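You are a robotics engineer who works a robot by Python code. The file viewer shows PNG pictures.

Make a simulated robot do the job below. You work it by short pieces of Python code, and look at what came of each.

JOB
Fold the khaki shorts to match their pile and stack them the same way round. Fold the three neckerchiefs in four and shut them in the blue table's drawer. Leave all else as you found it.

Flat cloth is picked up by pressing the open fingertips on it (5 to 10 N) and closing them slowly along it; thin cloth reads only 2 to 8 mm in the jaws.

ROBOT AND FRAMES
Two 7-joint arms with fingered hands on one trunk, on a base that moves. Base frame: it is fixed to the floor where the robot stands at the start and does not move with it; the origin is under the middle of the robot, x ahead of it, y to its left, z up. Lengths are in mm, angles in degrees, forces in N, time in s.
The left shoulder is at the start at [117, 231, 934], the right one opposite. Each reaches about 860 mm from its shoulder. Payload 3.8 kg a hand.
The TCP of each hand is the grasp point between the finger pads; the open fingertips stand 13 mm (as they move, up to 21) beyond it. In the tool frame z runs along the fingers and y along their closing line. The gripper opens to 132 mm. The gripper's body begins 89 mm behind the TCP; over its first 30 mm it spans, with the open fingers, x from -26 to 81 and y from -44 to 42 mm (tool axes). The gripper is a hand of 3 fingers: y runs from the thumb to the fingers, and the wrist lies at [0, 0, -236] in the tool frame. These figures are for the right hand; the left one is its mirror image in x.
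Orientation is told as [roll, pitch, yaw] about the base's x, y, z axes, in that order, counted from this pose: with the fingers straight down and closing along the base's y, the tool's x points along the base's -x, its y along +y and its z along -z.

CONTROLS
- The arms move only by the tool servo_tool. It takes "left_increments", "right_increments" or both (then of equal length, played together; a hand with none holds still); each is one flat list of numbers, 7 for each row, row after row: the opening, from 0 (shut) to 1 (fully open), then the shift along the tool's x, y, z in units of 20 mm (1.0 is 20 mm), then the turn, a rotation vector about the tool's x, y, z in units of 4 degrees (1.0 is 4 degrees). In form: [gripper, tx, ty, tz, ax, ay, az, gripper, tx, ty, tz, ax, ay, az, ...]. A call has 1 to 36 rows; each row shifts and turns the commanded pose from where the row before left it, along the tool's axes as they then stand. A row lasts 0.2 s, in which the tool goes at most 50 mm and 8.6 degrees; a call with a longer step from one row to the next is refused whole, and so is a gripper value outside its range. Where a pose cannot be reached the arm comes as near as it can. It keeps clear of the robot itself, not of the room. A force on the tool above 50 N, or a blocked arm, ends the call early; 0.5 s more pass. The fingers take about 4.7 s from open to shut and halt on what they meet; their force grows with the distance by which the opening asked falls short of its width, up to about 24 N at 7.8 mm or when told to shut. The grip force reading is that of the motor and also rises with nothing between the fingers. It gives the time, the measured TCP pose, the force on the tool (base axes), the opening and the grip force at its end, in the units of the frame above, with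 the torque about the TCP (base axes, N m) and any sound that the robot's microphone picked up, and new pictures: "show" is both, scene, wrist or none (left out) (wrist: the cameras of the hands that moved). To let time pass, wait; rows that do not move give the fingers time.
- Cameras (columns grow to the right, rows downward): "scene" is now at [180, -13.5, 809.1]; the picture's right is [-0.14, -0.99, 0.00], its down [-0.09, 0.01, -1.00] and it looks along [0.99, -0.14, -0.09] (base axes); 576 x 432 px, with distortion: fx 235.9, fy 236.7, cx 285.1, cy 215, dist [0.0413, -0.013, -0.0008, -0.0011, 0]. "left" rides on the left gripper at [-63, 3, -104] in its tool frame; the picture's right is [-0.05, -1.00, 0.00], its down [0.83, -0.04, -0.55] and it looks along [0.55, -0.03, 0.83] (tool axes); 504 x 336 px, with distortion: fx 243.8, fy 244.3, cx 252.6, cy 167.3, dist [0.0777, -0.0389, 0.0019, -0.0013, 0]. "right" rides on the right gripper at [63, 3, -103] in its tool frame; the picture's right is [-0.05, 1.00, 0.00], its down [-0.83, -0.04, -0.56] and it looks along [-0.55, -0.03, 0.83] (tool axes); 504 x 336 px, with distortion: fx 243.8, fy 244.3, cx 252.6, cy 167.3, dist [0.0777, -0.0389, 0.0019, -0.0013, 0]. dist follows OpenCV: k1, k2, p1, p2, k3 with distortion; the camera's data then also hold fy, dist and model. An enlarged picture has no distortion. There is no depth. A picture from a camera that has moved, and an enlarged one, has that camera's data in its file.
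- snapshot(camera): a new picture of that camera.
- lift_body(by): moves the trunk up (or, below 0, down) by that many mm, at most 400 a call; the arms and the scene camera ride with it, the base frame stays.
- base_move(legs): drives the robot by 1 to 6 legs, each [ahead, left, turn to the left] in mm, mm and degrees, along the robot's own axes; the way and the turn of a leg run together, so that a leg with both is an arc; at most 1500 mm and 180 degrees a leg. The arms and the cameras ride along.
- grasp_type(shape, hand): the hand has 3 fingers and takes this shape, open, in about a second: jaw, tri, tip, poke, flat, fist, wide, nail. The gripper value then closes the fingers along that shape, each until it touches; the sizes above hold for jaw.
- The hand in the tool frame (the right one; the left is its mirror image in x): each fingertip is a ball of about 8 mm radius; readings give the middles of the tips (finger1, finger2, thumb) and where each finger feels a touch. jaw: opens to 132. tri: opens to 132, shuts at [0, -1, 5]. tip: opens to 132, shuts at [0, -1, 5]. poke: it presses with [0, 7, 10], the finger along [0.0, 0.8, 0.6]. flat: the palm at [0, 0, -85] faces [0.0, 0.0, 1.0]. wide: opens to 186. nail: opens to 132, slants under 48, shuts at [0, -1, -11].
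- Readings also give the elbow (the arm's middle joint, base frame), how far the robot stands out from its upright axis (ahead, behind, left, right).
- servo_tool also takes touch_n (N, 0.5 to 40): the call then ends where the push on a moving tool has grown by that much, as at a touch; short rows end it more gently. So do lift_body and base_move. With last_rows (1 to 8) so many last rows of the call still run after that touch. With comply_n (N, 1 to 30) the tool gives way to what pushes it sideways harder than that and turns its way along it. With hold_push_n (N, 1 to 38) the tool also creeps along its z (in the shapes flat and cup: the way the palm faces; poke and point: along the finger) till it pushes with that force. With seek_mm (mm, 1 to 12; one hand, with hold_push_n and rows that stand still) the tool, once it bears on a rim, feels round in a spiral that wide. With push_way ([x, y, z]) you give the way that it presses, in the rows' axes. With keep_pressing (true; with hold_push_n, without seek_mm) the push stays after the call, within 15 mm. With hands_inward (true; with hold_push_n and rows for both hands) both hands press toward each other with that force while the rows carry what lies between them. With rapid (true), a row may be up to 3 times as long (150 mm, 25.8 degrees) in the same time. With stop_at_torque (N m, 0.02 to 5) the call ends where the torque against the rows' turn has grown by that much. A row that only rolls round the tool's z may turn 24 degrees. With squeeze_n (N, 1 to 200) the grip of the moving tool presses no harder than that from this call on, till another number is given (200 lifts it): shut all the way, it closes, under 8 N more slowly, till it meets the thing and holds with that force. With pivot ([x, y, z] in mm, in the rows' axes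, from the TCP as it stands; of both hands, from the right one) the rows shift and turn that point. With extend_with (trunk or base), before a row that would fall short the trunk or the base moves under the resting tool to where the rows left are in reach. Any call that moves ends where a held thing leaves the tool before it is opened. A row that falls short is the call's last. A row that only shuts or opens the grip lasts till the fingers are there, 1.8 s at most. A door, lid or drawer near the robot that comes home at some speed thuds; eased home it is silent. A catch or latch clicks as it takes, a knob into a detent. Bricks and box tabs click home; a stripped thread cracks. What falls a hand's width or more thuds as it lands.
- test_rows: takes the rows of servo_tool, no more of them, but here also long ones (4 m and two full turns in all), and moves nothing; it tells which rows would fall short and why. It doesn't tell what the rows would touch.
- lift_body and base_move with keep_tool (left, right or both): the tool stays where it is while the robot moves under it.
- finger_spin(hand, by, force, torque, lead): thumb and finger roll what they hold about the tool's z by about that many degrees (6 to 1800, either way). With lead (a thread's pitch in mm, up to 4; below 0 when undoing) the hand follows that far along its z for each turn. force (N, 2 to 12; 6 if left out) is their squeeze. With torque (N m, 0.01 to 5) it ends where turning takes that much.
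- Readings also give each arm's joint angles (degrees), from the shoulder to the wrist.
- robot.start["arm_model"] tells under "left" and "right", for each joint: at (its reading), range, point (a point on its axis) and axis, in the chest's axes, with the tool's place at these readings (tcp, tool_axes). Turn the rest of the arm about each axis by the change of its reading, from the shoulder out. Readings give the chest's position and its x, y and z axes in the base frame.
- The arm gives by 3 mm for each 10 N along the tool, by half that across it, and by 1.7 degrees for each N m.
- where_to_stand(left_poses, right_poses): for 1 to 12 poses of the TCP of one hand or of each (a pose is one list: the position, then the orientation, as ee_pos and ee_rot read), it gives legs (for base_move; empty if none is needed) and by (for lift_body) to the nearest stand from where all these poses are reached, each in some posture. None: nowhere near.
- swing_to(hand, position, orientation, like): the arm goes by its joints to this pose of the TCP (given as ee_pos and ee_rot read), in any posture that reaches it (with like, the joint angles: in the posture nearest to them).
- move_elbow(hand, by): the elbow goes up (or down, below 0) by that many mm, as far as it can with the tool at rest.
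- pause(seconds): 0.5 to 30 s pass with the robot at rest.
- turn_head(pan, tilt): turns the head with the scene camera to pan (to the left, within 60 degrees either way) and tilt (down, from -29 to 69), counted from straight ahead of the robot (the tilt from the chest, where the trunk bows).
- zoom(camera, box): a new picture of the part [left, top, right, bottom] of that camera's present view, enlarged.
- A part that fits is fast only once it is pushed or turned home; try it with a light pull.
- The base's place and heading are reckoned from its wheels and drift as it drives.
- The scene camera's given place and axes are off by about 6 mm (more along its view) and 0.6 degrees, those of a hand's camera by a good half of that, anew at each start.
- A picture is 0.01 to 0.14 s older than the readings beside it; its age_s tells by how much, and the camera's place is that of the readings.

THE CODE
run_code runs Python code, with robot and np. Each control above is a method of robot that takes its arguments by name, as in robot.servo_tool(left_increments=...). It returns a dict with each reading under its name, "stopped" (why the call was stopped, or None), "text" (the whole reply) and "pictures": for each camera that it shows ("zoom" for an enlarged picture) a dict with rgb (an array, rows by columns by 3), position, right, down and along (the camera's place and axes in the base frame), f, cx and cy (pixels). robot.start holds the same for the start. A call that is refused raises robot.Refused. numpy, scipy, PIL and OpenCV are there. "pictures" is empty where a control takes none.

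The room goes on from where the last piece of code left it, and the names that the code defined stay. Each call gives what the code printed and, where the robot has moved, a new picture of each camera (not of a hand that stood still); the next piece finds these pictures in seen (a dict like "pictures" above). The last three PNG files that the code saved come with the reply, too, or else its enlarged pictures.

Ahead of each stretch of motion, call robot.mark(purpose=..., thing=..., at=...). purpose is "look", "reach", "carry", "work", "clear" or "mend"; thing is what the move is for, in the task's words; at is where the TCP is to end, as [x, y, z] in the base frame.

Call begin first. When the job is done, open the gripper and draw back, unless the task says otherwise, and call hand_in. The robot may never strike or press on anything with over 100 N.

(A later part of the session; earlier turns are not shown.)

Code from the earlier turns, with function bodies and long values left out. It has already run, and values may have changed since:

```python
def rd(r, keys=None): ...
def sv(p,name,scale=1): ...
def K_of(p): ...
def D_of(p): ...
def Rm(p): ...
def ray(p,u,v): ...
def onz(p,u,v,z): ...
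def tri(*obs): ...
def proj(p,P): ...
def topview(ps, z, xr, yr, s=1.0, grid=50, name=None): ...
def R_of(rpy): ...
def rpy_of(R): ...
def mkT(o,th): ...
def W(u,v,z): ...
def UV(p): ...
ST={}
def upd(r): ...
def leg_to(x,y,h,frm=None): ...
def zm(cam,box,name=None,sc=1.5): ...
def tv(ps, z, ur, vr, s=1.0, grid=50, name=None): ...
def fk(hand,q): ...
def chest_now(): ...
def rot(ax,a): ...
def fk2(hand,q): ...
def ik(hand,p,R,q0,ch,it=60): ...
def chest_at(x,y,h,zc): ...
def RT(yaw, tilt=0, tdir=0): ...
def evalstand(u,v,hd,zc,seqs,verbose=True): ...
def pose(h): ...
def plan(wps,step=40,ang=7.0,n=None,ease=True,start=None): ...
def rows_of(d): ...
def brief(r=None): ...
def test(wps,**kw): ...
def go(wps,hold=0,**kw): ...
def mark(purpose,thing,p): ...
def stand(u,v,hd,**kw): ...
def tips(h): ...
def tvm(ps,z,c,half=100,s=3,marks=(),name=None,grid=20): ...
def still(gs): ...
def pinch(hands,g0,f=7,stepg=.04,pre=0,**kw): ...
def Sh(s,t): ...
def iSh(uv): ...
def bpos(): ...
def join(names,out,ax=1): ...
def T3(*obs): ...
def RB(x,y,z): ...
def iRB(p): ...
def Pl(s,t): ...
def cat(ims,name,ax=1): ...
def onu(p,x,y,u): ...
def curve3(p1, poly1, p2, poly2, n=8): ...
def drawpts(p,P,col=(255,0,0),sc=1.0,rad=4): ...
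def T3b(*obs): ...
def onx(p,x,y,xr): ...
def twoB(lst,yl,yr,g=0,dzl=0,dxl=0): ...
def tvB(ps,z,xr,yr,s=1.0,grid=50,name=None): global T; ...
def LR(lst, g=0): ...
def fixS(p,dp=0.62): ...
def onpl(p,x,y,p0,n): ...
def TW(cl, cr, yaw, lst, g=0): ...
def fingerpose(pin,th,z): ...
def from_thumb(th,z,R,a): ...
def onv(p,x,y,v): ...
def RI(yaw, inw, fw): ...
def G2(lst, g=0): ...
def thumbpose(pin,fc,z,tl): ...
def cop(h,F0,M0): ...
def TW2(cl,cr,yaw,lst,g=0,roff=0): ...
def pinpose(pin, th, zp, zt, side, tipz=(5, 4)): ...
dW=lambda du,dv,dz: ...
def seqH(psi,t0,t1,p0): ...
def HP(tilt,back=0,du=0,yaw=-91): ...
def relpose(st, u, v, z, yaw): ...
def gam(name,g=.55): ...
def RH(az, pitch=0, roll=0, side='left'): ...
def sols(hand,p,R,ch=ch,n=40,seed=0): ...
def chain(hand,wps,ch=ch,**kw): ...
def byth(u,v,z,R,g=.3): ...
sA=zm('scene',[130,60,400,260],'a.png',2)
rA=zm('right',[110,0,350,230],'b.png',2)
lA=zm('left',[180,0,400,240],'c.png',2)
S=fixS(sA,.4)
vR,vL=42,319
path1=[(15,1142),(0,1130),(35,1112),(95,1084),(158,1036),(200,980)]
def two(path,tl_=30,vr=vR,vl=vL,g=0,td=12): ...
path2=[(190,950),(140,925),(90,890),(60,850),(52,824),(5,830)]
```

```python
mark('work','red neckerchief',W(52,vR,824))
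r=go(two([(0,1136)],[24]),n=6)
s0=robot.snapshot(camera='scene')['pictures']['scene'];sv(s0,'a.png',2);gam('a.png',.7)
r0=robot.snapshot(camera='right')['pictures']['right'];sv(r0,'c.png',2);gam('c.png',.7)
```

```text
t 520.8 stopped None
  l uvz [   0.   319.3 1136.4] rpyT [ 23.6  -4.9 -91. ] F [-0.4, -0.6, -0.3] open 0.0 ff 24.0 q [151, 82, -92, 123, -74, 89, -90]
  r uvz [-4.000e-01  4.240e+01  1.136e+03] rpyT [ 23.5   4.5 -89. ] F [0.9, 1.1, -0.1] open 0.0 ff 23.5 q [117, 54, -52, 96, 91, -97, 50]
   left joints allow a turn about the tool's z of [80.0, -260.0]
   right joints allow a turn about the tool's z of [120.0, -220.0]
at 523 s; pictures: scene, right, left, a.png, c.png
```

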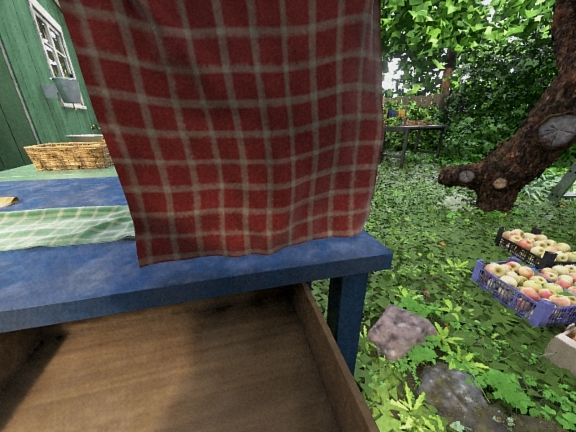

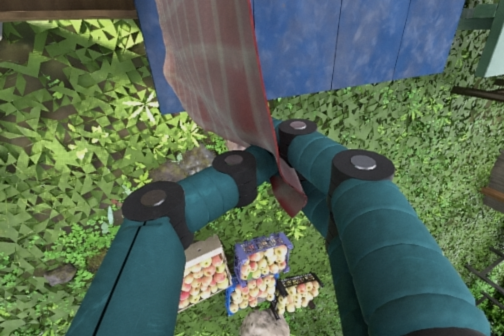

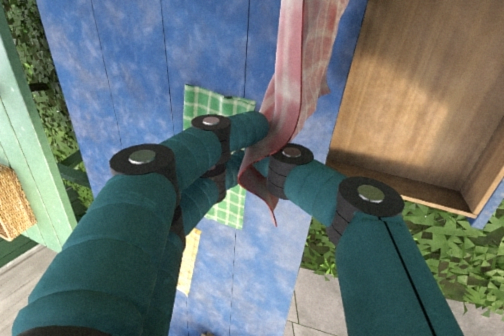

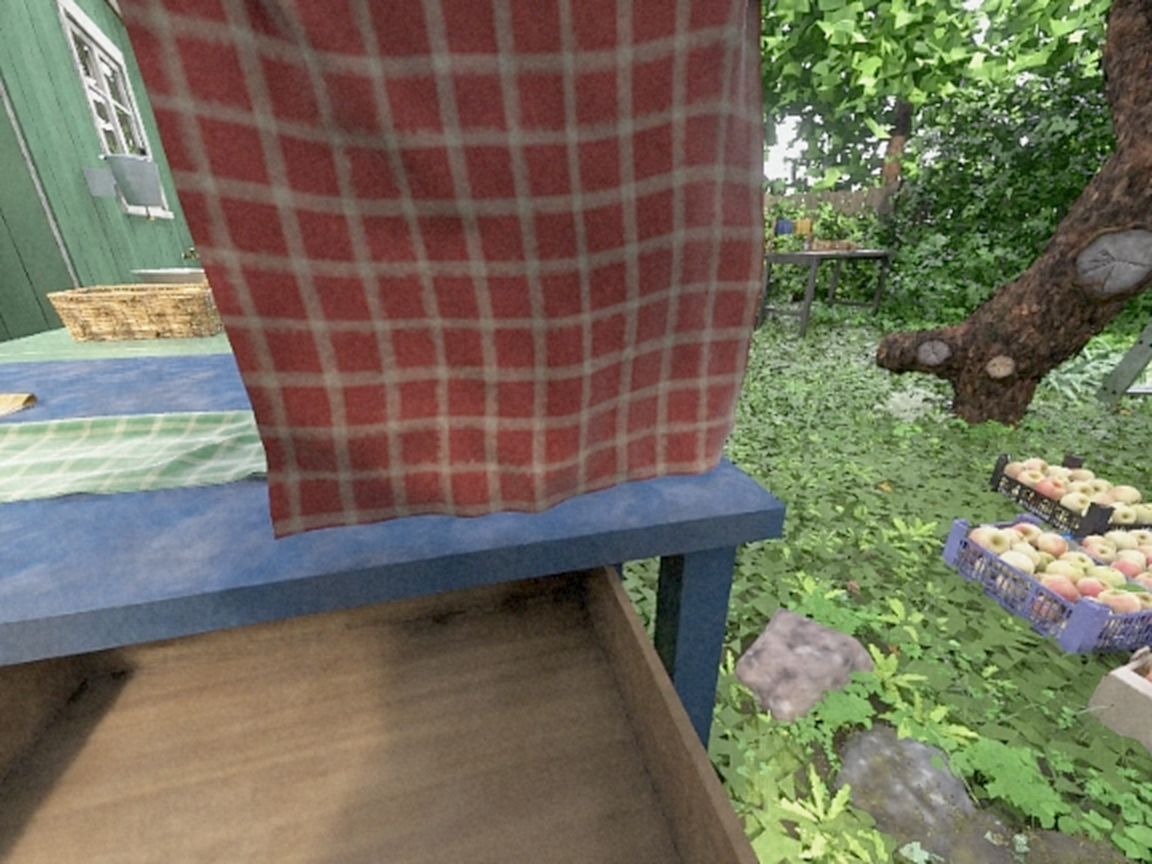

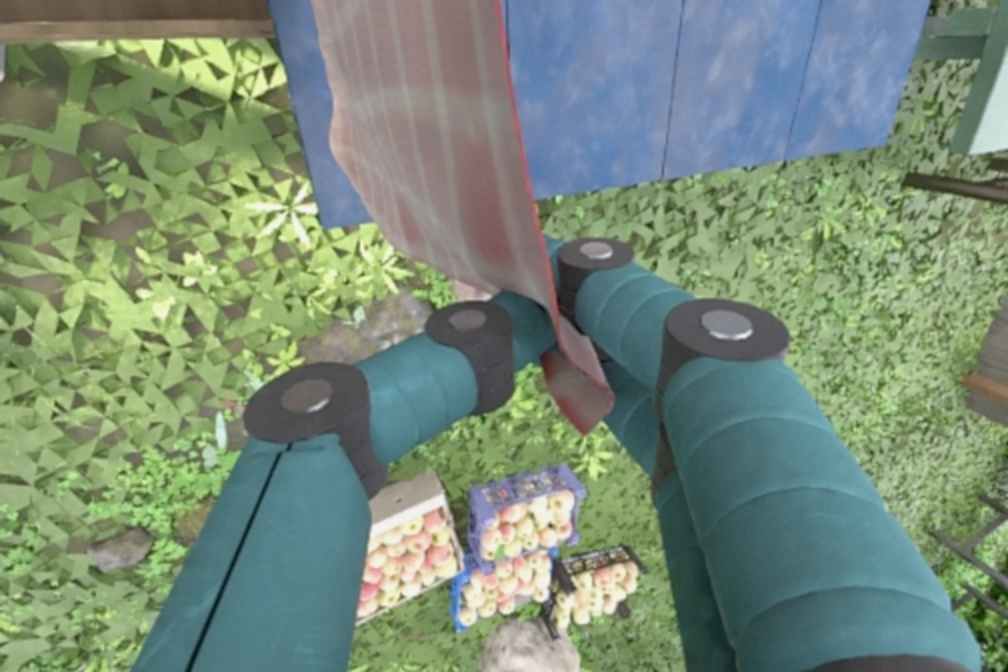

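```python
sA=zm('scene',[310,150,410,260],'a.png',1.8);gam('a.png',.6)
rA=zm('right',[150,60,280,170],'b.png',1.8);gam('b.png',.8)
S=fixS(sA,.4)
print([ (x,y,UV(onz(r0,x/2,y/2,822))[:2].tolist()) for x,y in [(318,20),(332,100),(335,150),(365,205),(395,245),(440,268),(500,292)]])
```

```text
[(318, 20, [2.2, 126.4]), (332, 100, [-0.5, 78.8]), (335, 150, [-6.4, 45.7]), (365, 205, [6.6, 2.7]), (395, 245, [24.3, -34.2]), (440, 268, [60.5, -62.9]), (500, 292, [117.3, -100.3])]
at 523 s; pictures: a.png, b.png
```

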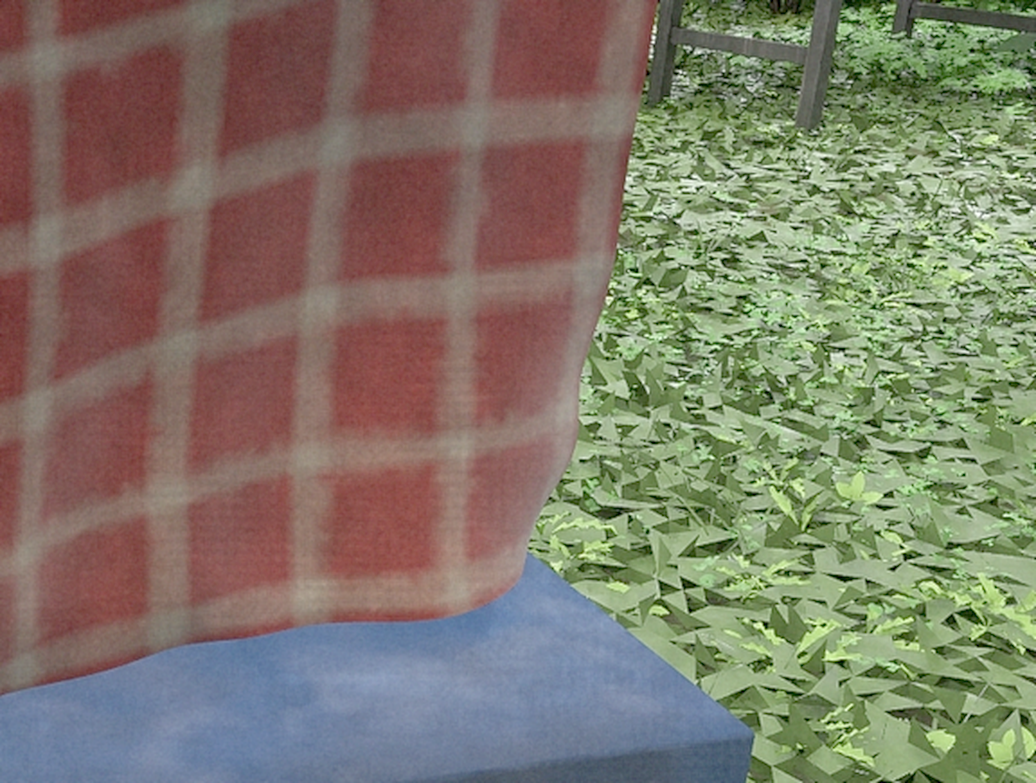

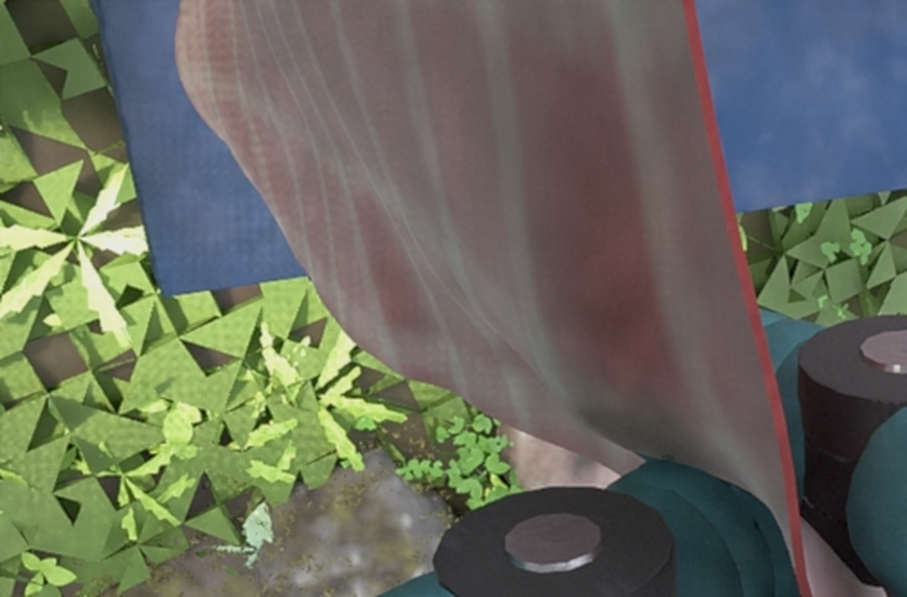

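```python
def three(path,g=0,td=12,sp=277):
    return {'left':[(W(u,vc+sp/2,z),RT(-90,t,-td),g) for (u,vc,z,t) in path],'right':[(W(u,vc-sp/2,z),RT(-90,t,td),g) for (u,vc,z,t) in path]}
path1=[(10,168,1122,23),(48,169,1103,23),(90,179,1082,24),(125,186,1060,25),(165,186,1026,27),(200,184,980,30)]
r=go(three(path1),step=20)
s0=robot.snapshot(camera='scene')['pictures']['scene'];sv(s0,'a.png',2);gam('a.png',.7)
l0=robot.snapshot(camera='left')['pictures']['left'];sv(l0,'b.png',2);gam('b.png',.7)
r0=robot.snapshot(camera='right')['pictures']['right'];sv(r0,'c.png',2);gam('c.png',.7)
```

```text
t 526.9 stopped None
  l uvz [199.6 322.2 978.6] rpyT [ 29.2  -5.9 -91.7] F [-0.4, -0.5, -0.4] open 0.0 ff 24.2 q [126, 75, -103, 101, -99, 61, -103]
  r uvz [200.8  45.7 979.4] rpyT [ 29.5   6.2 -88.3] F [0.6, 0.7, -0.2] open 0.0 ff 24.1 q [109, 29, -60, 52, 75, -71, 26]
   left joints allow a turn about the tool's z of [70.0, -270.0]
   right joints allow a turn about the tool's z of [150.0, -190.0]
at 527 s; pictures: scene, right, left, a.png, b.png, c.png
```

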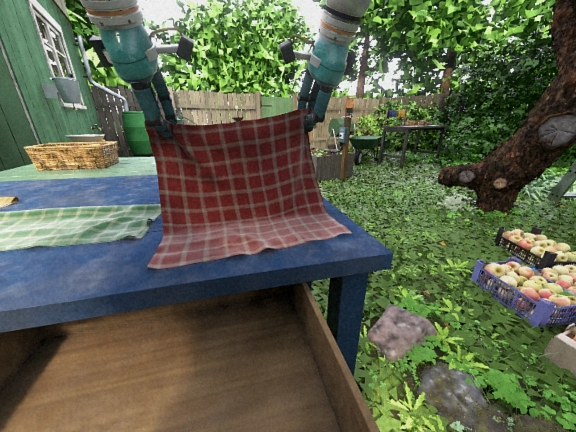

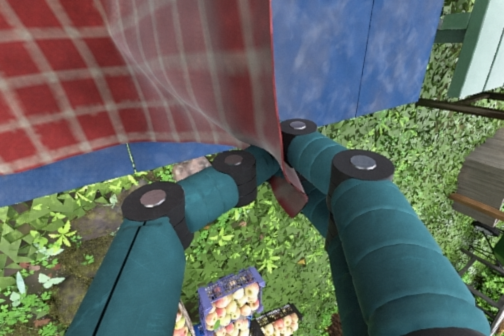

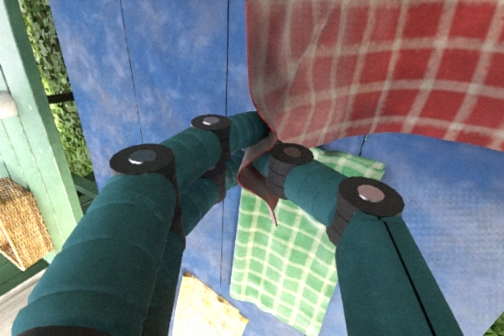

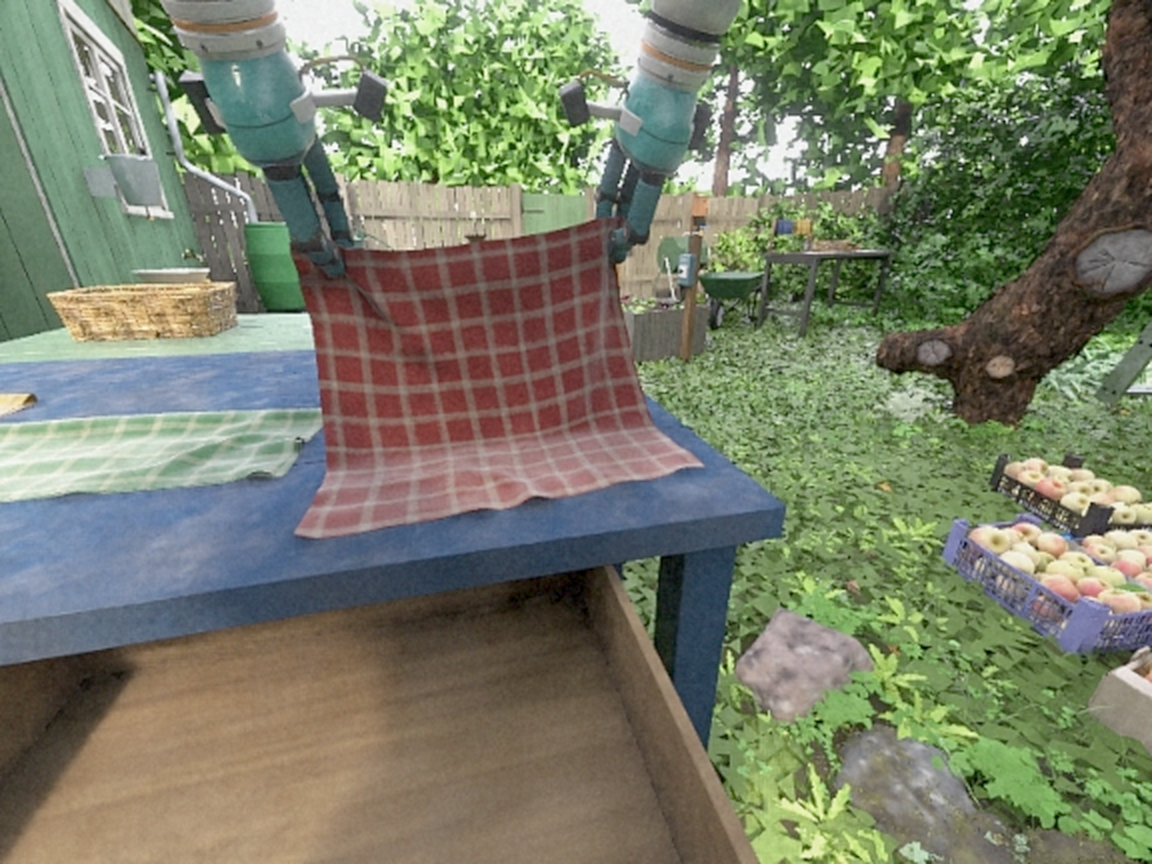

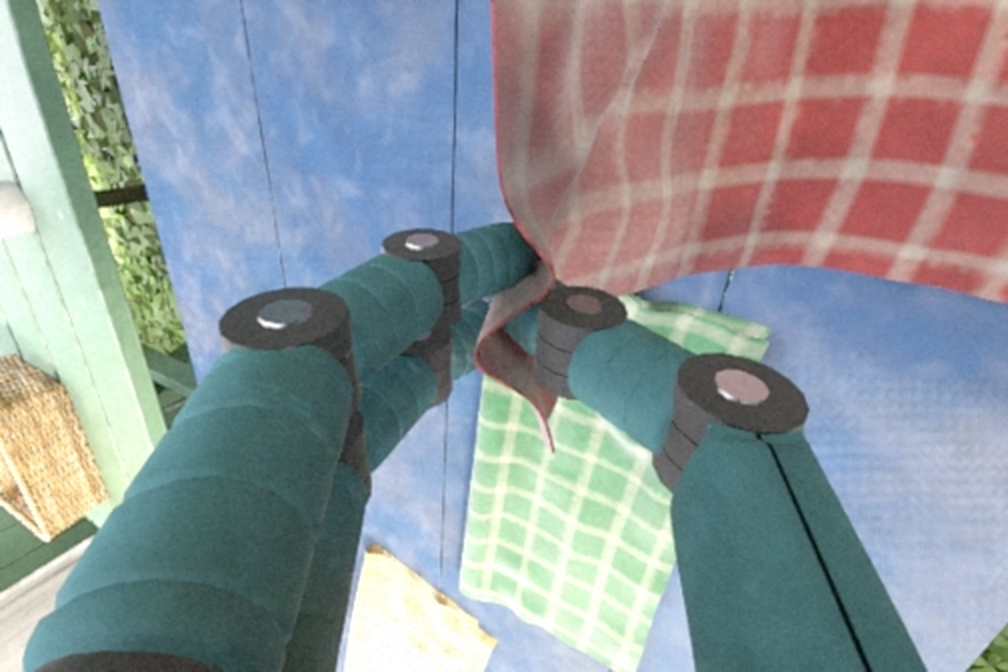

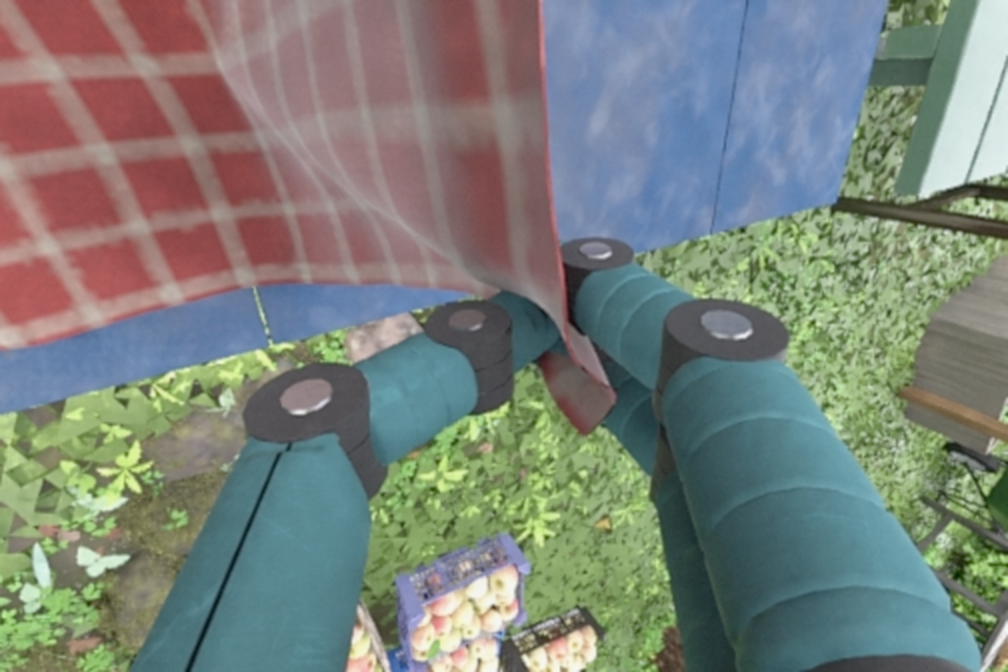

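```python
sA=zm('scene',[135,90,365,280],'a.png',2.2);gam('a.png',.6)
S=fixS(s0,.4)
print('C',UV(onz(S,296/2,534/2,804)),'B',UV(onz(S,703/2,466/2,804)))
print('table corner',UV(onz(S,783/2,502/2,803)),'r cam right edge',UV(onz(r0,50/2,403/2,803)),UV(onz(r0,270/2,345/2,803)))
print('left side edge',[UV(onz(l0,x/2,y/2,804)).tolist() for x,y in [(1005,299),(900,281),(820,268)]])
print('right side edge',[UV(onz(r0,x/2,y/2,804)).tolist() for x,y in [(2,350),(80,334),(180,305)]])
print('A',T3((S,627/2,218/2),(r0,585/2,434/2)),'D',T3((S,292/2,252/2),(l0,553/2,452/2)))
for h in('left','right'): print(h,[UV(t).tolist() for t in tips(h)], (proj(S,tips(h))*2).round(0).tolist())
```

```text
C [ 23.6 330.2 804. ] B [ 44.3   8.8 804. ]
table corner [-26.4 -18.9 803. ] r cam right edge [ 51.9 -20.5 803. ] [144.6 -21.5 803. ]
left side edge [[55.8, 338.8, 804.0], [91.8, 340.0, 804.0], [122.5, 341.1, 804.0]]
right side edge [[47.6, 9.5, 804.0], [74.2, 8.5, 804.0], [113.8, 11.5, 804.0]]
A (array([ 200.8,   29.5, 1010.9]), [0.2, 0.2]) D (array([180.7, 341.4, 984.4]), [8.3, 8.3])
left [[202.7, 310.1, 976.7], [207.8, 332.9, 973.1], [198.6, 321.4, 972.7]] [[330.0, 255.0], [304.0, 259.0], [316.0, 260.0]]
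right [[205.2, 58.3, 976.2], [211.9, 34.1, 975.2], [205.4, 45.4, 982.8]] [[598.0, 255.0], [617.0, 256.0], [610.0, 248.0]]
at 527 s; pictures: a.png
```

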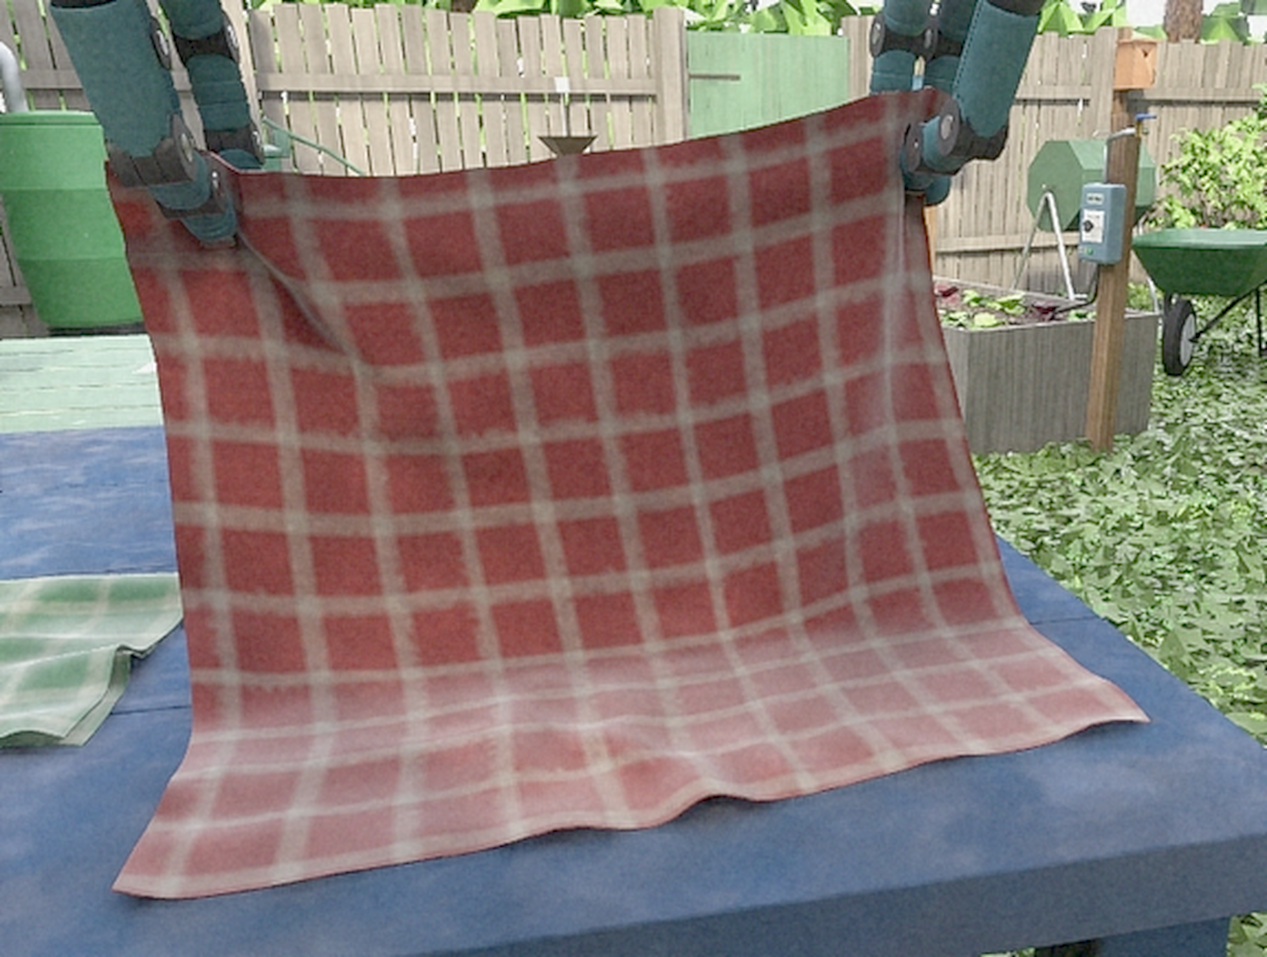

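```python
def four(path,g=0,td=12,sp=277):
    return {'left':[(W(u-du,vc+sp/2,z),RT(-92,t,-td),g) for (u,vc,z,t,du) in path],'right':[(W(u+du,vc-sp/2,z),RT(-90,t,td),g) for (u,vc,z,t,du) in path]}
path2=[(196,181,950,30,3),(155,177,922,31,6),(110,174,888,32,8),(78,172,846,33,10)]
test(four(path2+[(68,171,823,33,10)]),step=20)
r=go(four(path2),step=20)
sA=zm('scene',[110,150,400,300],'a.png',2.2);gam('a.png',.6)
l0=robot.snapshot(camera='left')['pictures']['left'];sv(l0,'b.png',2);gam('b.png',.7)
r0=robot.snapshot(camera='right')['pictures']['right'];sv(r0,'c.png',2);gam('c.png',.7)
```

```text
12 rows: every row is in reach
left fingertips at the last pose, as now bent (base frame): [[832.0, -65.0, 821.0], [845.0, -44.0, 819.0], [832.0, -52.0, 817.0]]
right fingertips at the last pose, as now bent (base frame): [[790.0, -315.0, 821.0], [790.0, -340.0, 820.0], [786.0, -327.0, 827.0]]
t 530.0 stopped None
  l uvz [ 67.5 311.  846.2] rpyT [ 32.6  -5.6 -93.6] F [-0.4, -0.6, -0.4] open 0.0 ff 24.1 q [114, 72, -108, 130, -133, 66, -64]
  r uvz [ 88.1  33.3 846.2] rpyT [ 32.4   6.5 -88. ] F [1.1, 1.3, 0.0] open 0.0 ff 23.7 q [88, 47, -65, 94, 59, -62, 50]
   left joints allow a turn about the tool's z of [130.0, -300.0]
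   right joints allow a turn about the tool's z of [190.0, -270.0]
at 530 s; pictures: scene, right, left, a.png, b.png, c.png
```

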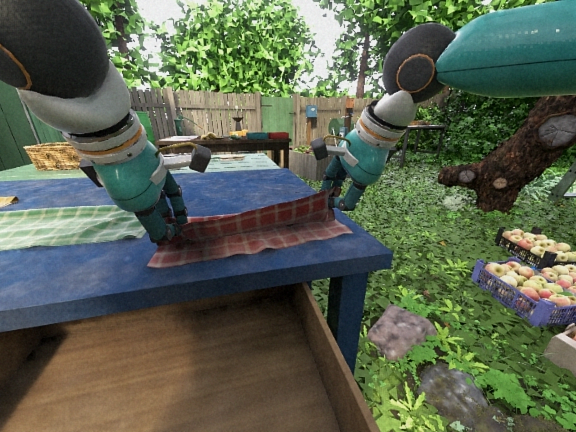

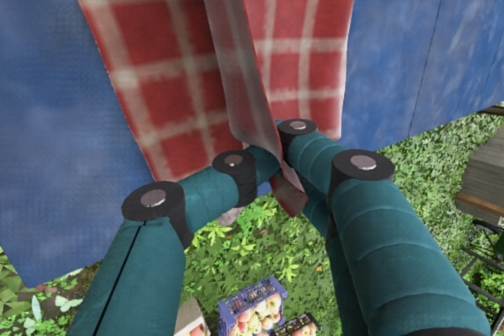

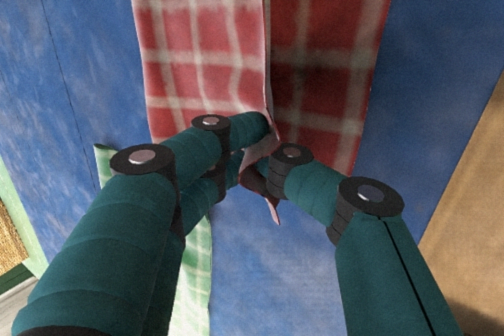

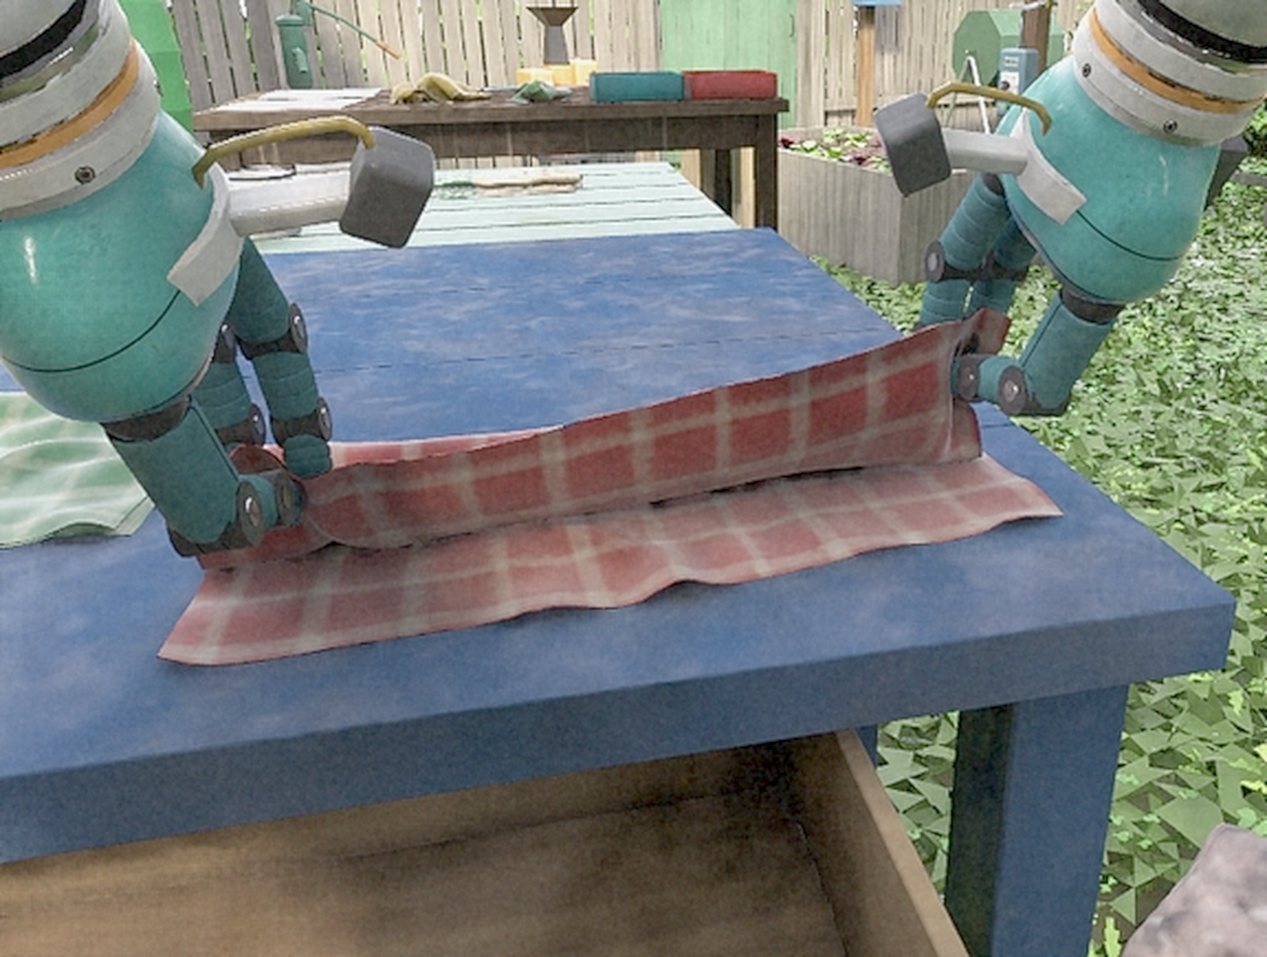

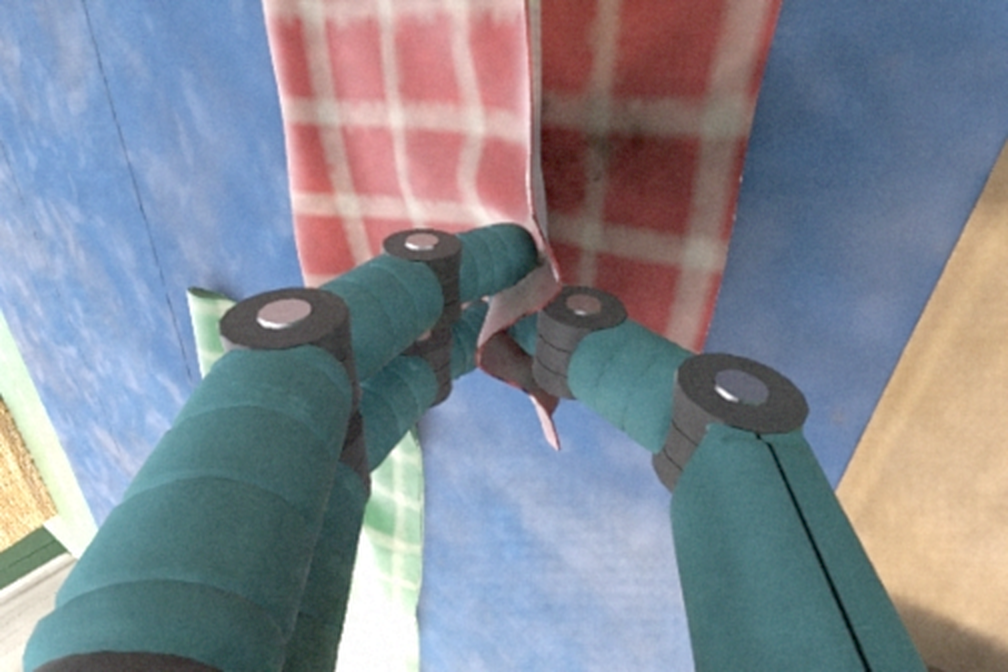

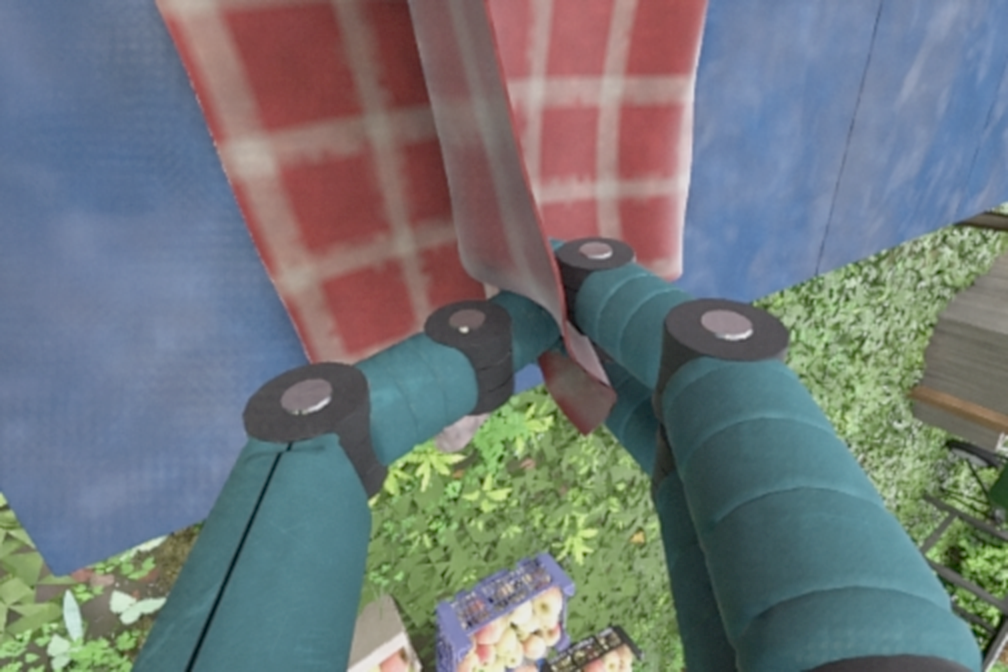

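```python
f=lambda p,pts,z:[UV(onz(p,x/2,y/2,z))[:2].round(0).tolist() for x,y in pts]
print('L lower edge',f(l0,[(780,0),(750,130),(725,265),(700,345)],804.5))
print('L lower stripes',f(l0,[(727,115),(700,255),(600,115),(592,238)],804.5))
print('L crease',f(l0,[(265,0),(285,120),(305,280)],810))
print('L upper stripes',f(l0,[(327,112),(345,203),(395,115),(405,205),(468,120),(470,205)],812))
print('R lower edge',f(r0,[(160,0),(215,145),(275,285),(310,360)],804.5))
print('R lower stripes',f(r0,[(245,158),(298,280),(377,128),(398,252)],804.5))
print('R crease',f(r0,[(708,0),(692,130),(682,275)],810))
print('R upper stripes',f(r0,[(612,92),(606,190),(535,92),(538,195)],812))
tv([l0],810,(0,240),(200,400),s=3.5,grid=20,name='a.png');tv([r0],810,(0,240),(-30,170),s=3.5,grid=20,name='b.png')
```

```text
L lower edge [[31.0, 242.0], [30.0, 267.0], [27.0, 300.0], [28.0, 324.0]]
L lower stripes [[36.0, 264.0], [34.0, 298.0], [67.0, 266.0], [65.0, 300.0]]
L crease [[194.0, 240.0], [193.0, 278.0], [196.0, 343.0]]
L upper stripes [[166.0, 273.0], [162.0, 304.0], [134.0, 271.0], [132.0, 299.0], [106.0, 270.0], [104.0, 295.0]]
R lower edge [[39.0, 104.0], [40.0, 76.0], [43.0, 42.0], [46.0, 18.0]]
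R lower stripes [[45.0, 73.0], [48.0, 42.0], [78.0, 76.0], [77.0, 43.0]]
R crease [[196.0, 102.0], [194.0, 63.0], [197.0, 6.0]]
R upper stripes [[153.0, 79.0], [151.0, 49.0], [124.0, 81.0], [123.0, 52.0]]
at 530 s; pictures: a.png, b.png
```

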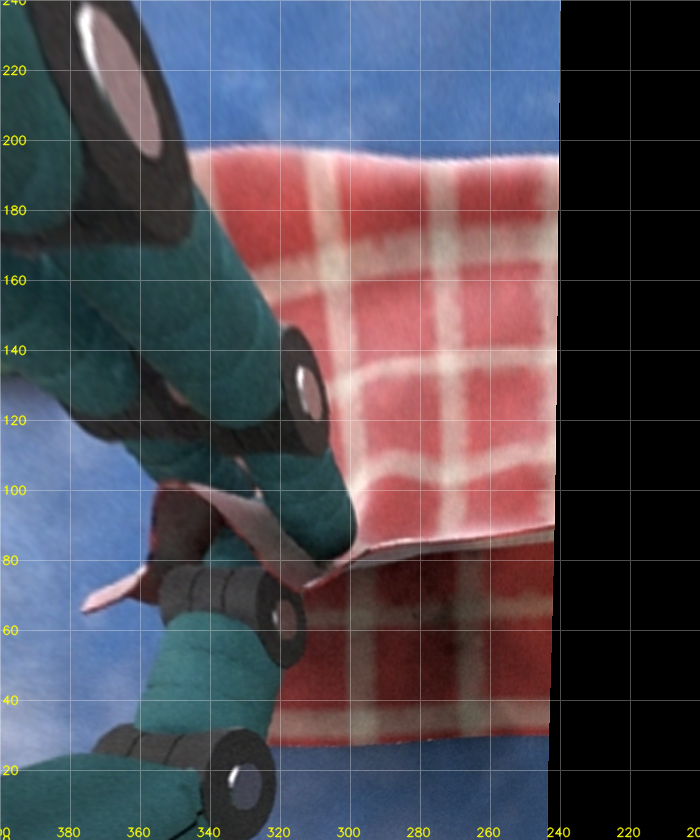

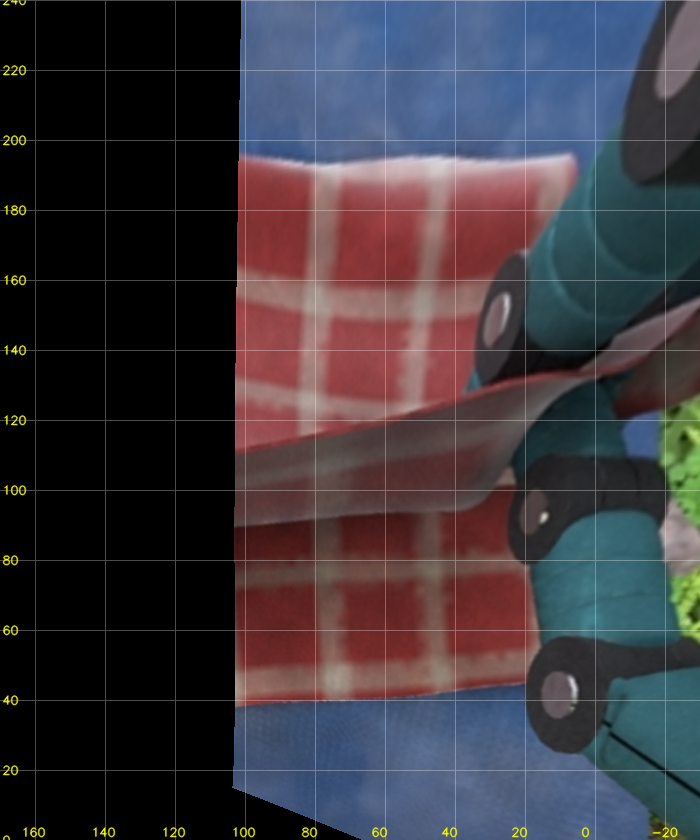

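```python
brief()
PL=[(105,312,895),(160,315,938),(197,316,955),(194,316,949),(150,314,921),(102,312,886),(68,310,848)]
PR=[(130,36,890),(185,40,930),(220,41,942),(216,41,934),(177,39,907),(133,37,873),(102,35,843)]
TL=[32,31,30,30,31,33,35]
wps={'left':[(W(*p),RT(-90,t,-11),0) for p,t in zip(PL,TL)],'right':[(W(*p),RT(-88,t,14),0) for p,t in zip(PR,TL)]}
print([round(float(np.linalg.norm(np.subtract(a,b_))),1) for a,b_ in zip(PL,PR)])
t_=test(wps,step=22)
if 'every row' in t_['text']:
    mark('mend','red neckerchief',W(88,34,823))
    r=go(wps,step=22)
    sA=zm('scene',[110,150,400,300],'a.png',2.2);gam('a.png',.6)
    l0=robot.snapshot(camera='left')['pictures']['left'];r0=robot.snapshot(camera='right')['pictures']['right']
    tv([l0],810,(0,240),(200,400),s=3.5,grid=20,name='b.png');tv([r0],810,(0,240),(-30,170),s=3.5,grid=20,name='c.png')
```

```text
l uvz [ 67.5 311.  846.2] rpyT [ 32.6  -5.6 -93.6] F [-0.4, -0.6, -0.4] open 0.0 ff 24.1 q [114, 72, -108, 130, -133, 66, -64]
  r uvz [ 88.1  33.3 846.2] rpyT [ 32.4   6.5 -88. ] F [1.1, 1.3, 0.0] open 0.0 ff 23.7 q [88, 47, -65, 94, 59, -62, 50]
[277.2, 276.2, 276.3, 276.3, 276.7, 277.0, 277.1]
17 rows: every row is in reach
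left fingertips at the last pose, as now bent (base frame): [[843.0, -68.0, 846.0], [855.0, -46.0, 844.0], [842.0, -55.0, 842.0]]
right fingertips at the last pose, as now bent (base frame): [[813.0, -318.0, 841.0], [815.0, -343.0, 840.0], [809.0, -331.0, 847.0]]
t 534.4 stopped None
  l uvz [ 68.1 310.  847.9] rpyT [ 34.4  -6.3 -91.8] F [0.0, -0.9, -0.5] open 0.0 ff 24.6 q [114, 71, -108, 130, -136, 68, -60]
  r uvz [101.8  35.4 842.6] rpyT [ 34.2   6.9 -85.7] F [0.9, 0.9, -0.2] open 0.0 ff 23.8 q [88, 46, -65, 91, 59, -59, 46]
   left joints allow a turn about the tool's z of [140.0, -290.0]
   right joints allow a turn about the tool's z of [200.0, -280.0]
at 535 s; pictures: scene, right, a.png, b.png, c.png
```

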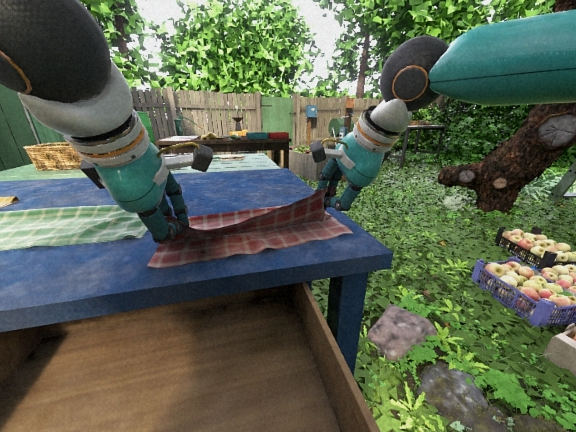

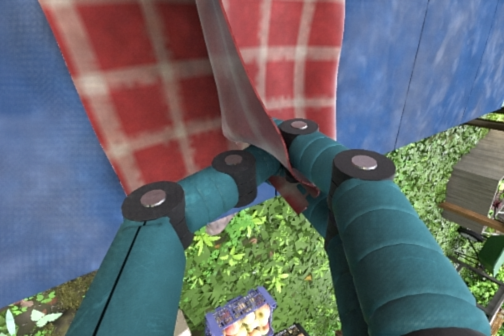

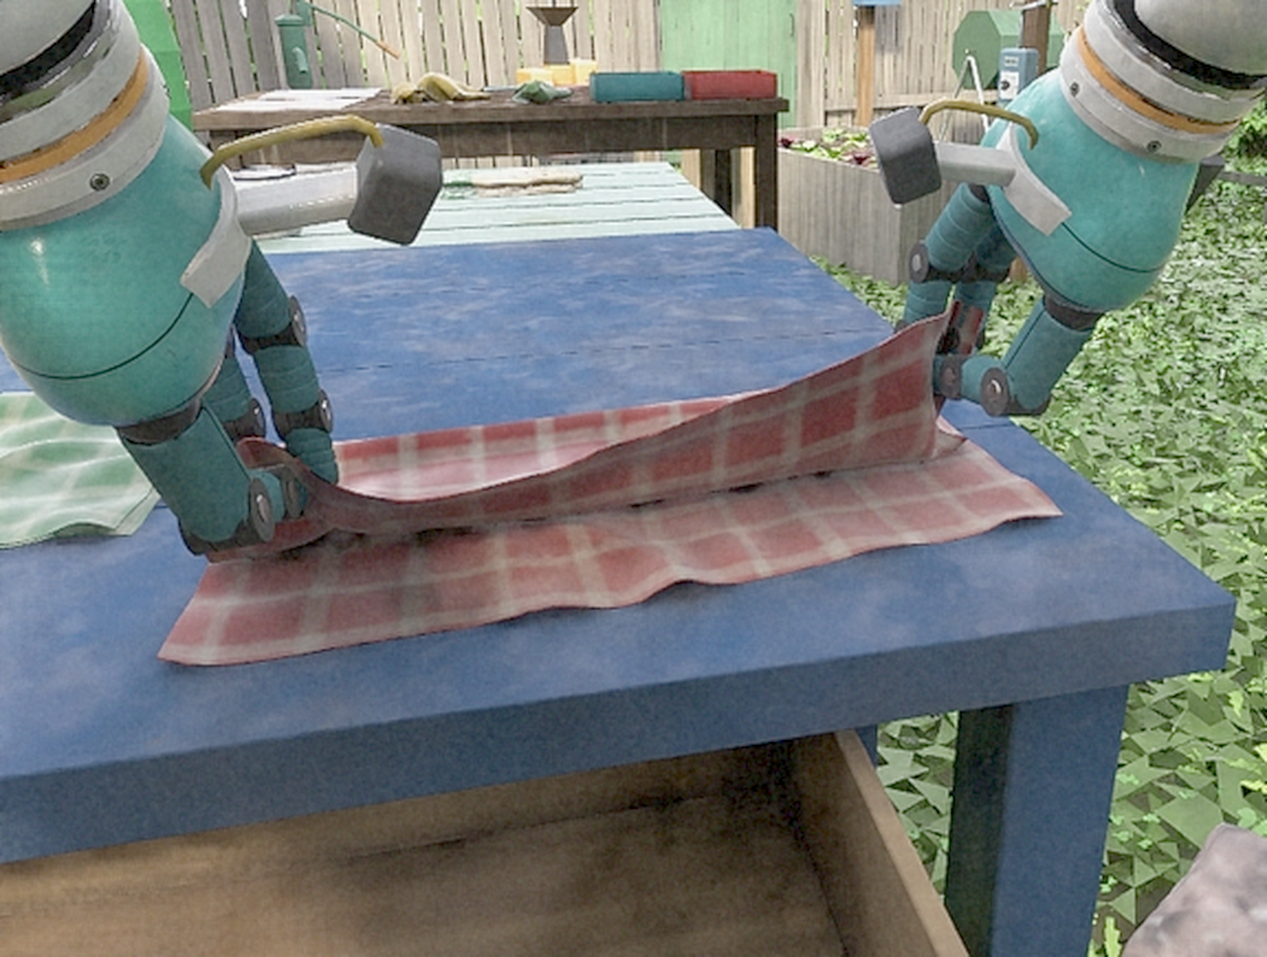

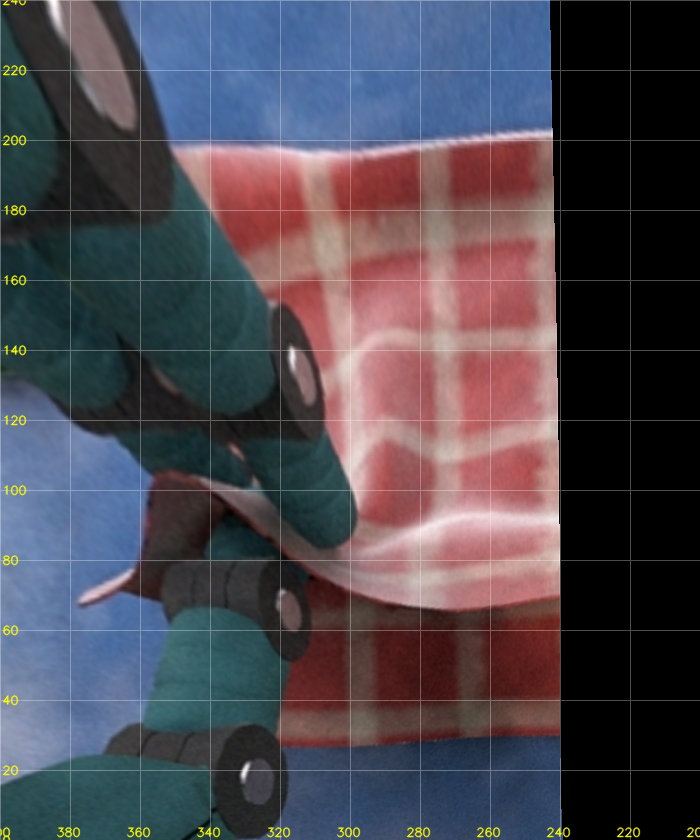

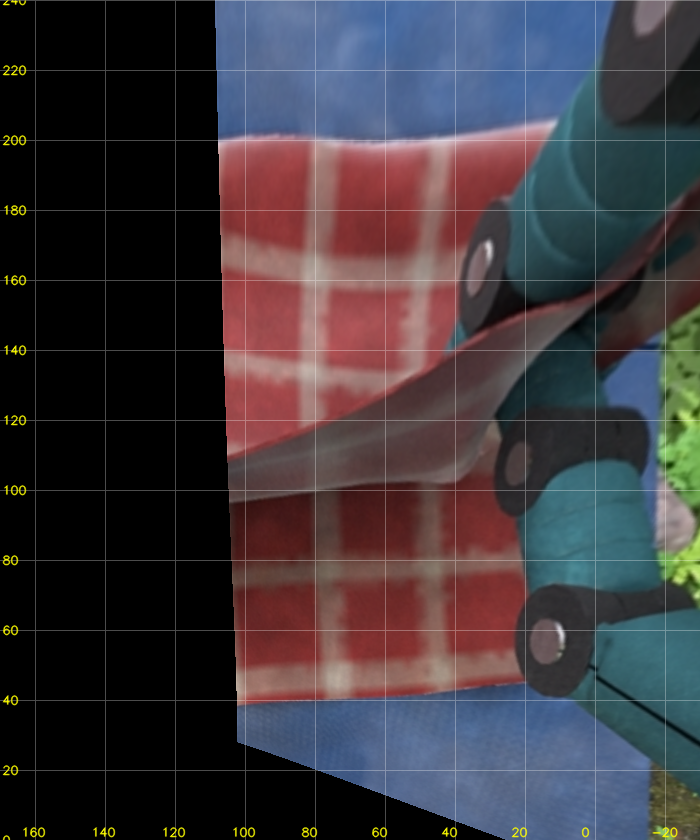

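```python
mark('work','red neckerchief',W(70,34,826))
wps={'left':[(W(57,310,826),RT(-90,34,-10),0)],'right':[(W(71,34,826),RT(-88,35,12),0)]}
r=go(wps,step=10)
mark('clear','red neckerchief',W(10,34,850))
wps={'left':[(W(55,310,833),RT(-90,33,-10),.11)],'right':[(W(68,34,833),RT(-88,34,12),.11)]}
r=go(wps,n=3,hold=2)
sA=zm('scene',[110,150,400,300],'a.png',2.2);gam('a.png',.6)
l0=robot.snapshot(camera='left')['pictures']['left'];sv(l0,'b.png',2);gam('b.png',.7)
r0=robot.snapshot(camera='right')['pictures']['right'];sv(r0,'c.png',2);gam('c.png',.7)
for h in('left','right'): print(h,[UV(t).tolist() for t in tips(h)])
```

```text
t 536.1 stopped None
  l uvz [ 57.7 309.7 825.7] rpyT [ 33.8  -5.3 -91.7] F [-0.6, -0.2, 0.0] open 0.0 ff 23.6 q [111, 68, -109, 130, -138, 69, -57]
  r uvz [ 71.1  33.4 826.8] rpyT [ 34.9   5.5 -86.5] F [0.9, 1.3, 0.0] open 0.0 ff 23.4 q [86, 49, -67, 99, 53, -59, 53]
   left joints allow a turn about the tool's z of [140.0, -290.0]
   right joints allow a turn about the tool's z of [190.0, -310.0]
t 537.9 stopped None
  l uvz [ 54.9 310.4 832.6] rpyT [ 32.6  -5.7 -91.6] F [-0.4, -0.4, -0.2] open 14.2 ff 0.1 q [113, 69, -110, 131, -136, 67, -58]
  r uvz [ 68.1  33.7 832.7] rpyT [ 33.5   5.6 -86.1] F [0.7, 1.0, -0.1] open 17.4 ff 0.1 q [86, 49, -67, 99, 55, -60, 52]
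   left_mean force [-0.5, -0.69, -0.42]
   right_mean force [1.14, 0.61, 0.9]
   left joints allow a turn about the tool's z of [140.0, -290.0]
   right joints allow a turn about the tool's z of [190.0, -300.0]
left [[70.1, 298.2, 836.1], [71.4, 322.6, 835.5], [43.4, 309.6, 820.8]]
right [[86.3, 46.5, 839.7], [85.4, 22.2, 835.5], [52.3, 33.9, 815.0]]
at 538 s; pictures: scene, right, left, a.png, b.png, c.png
```

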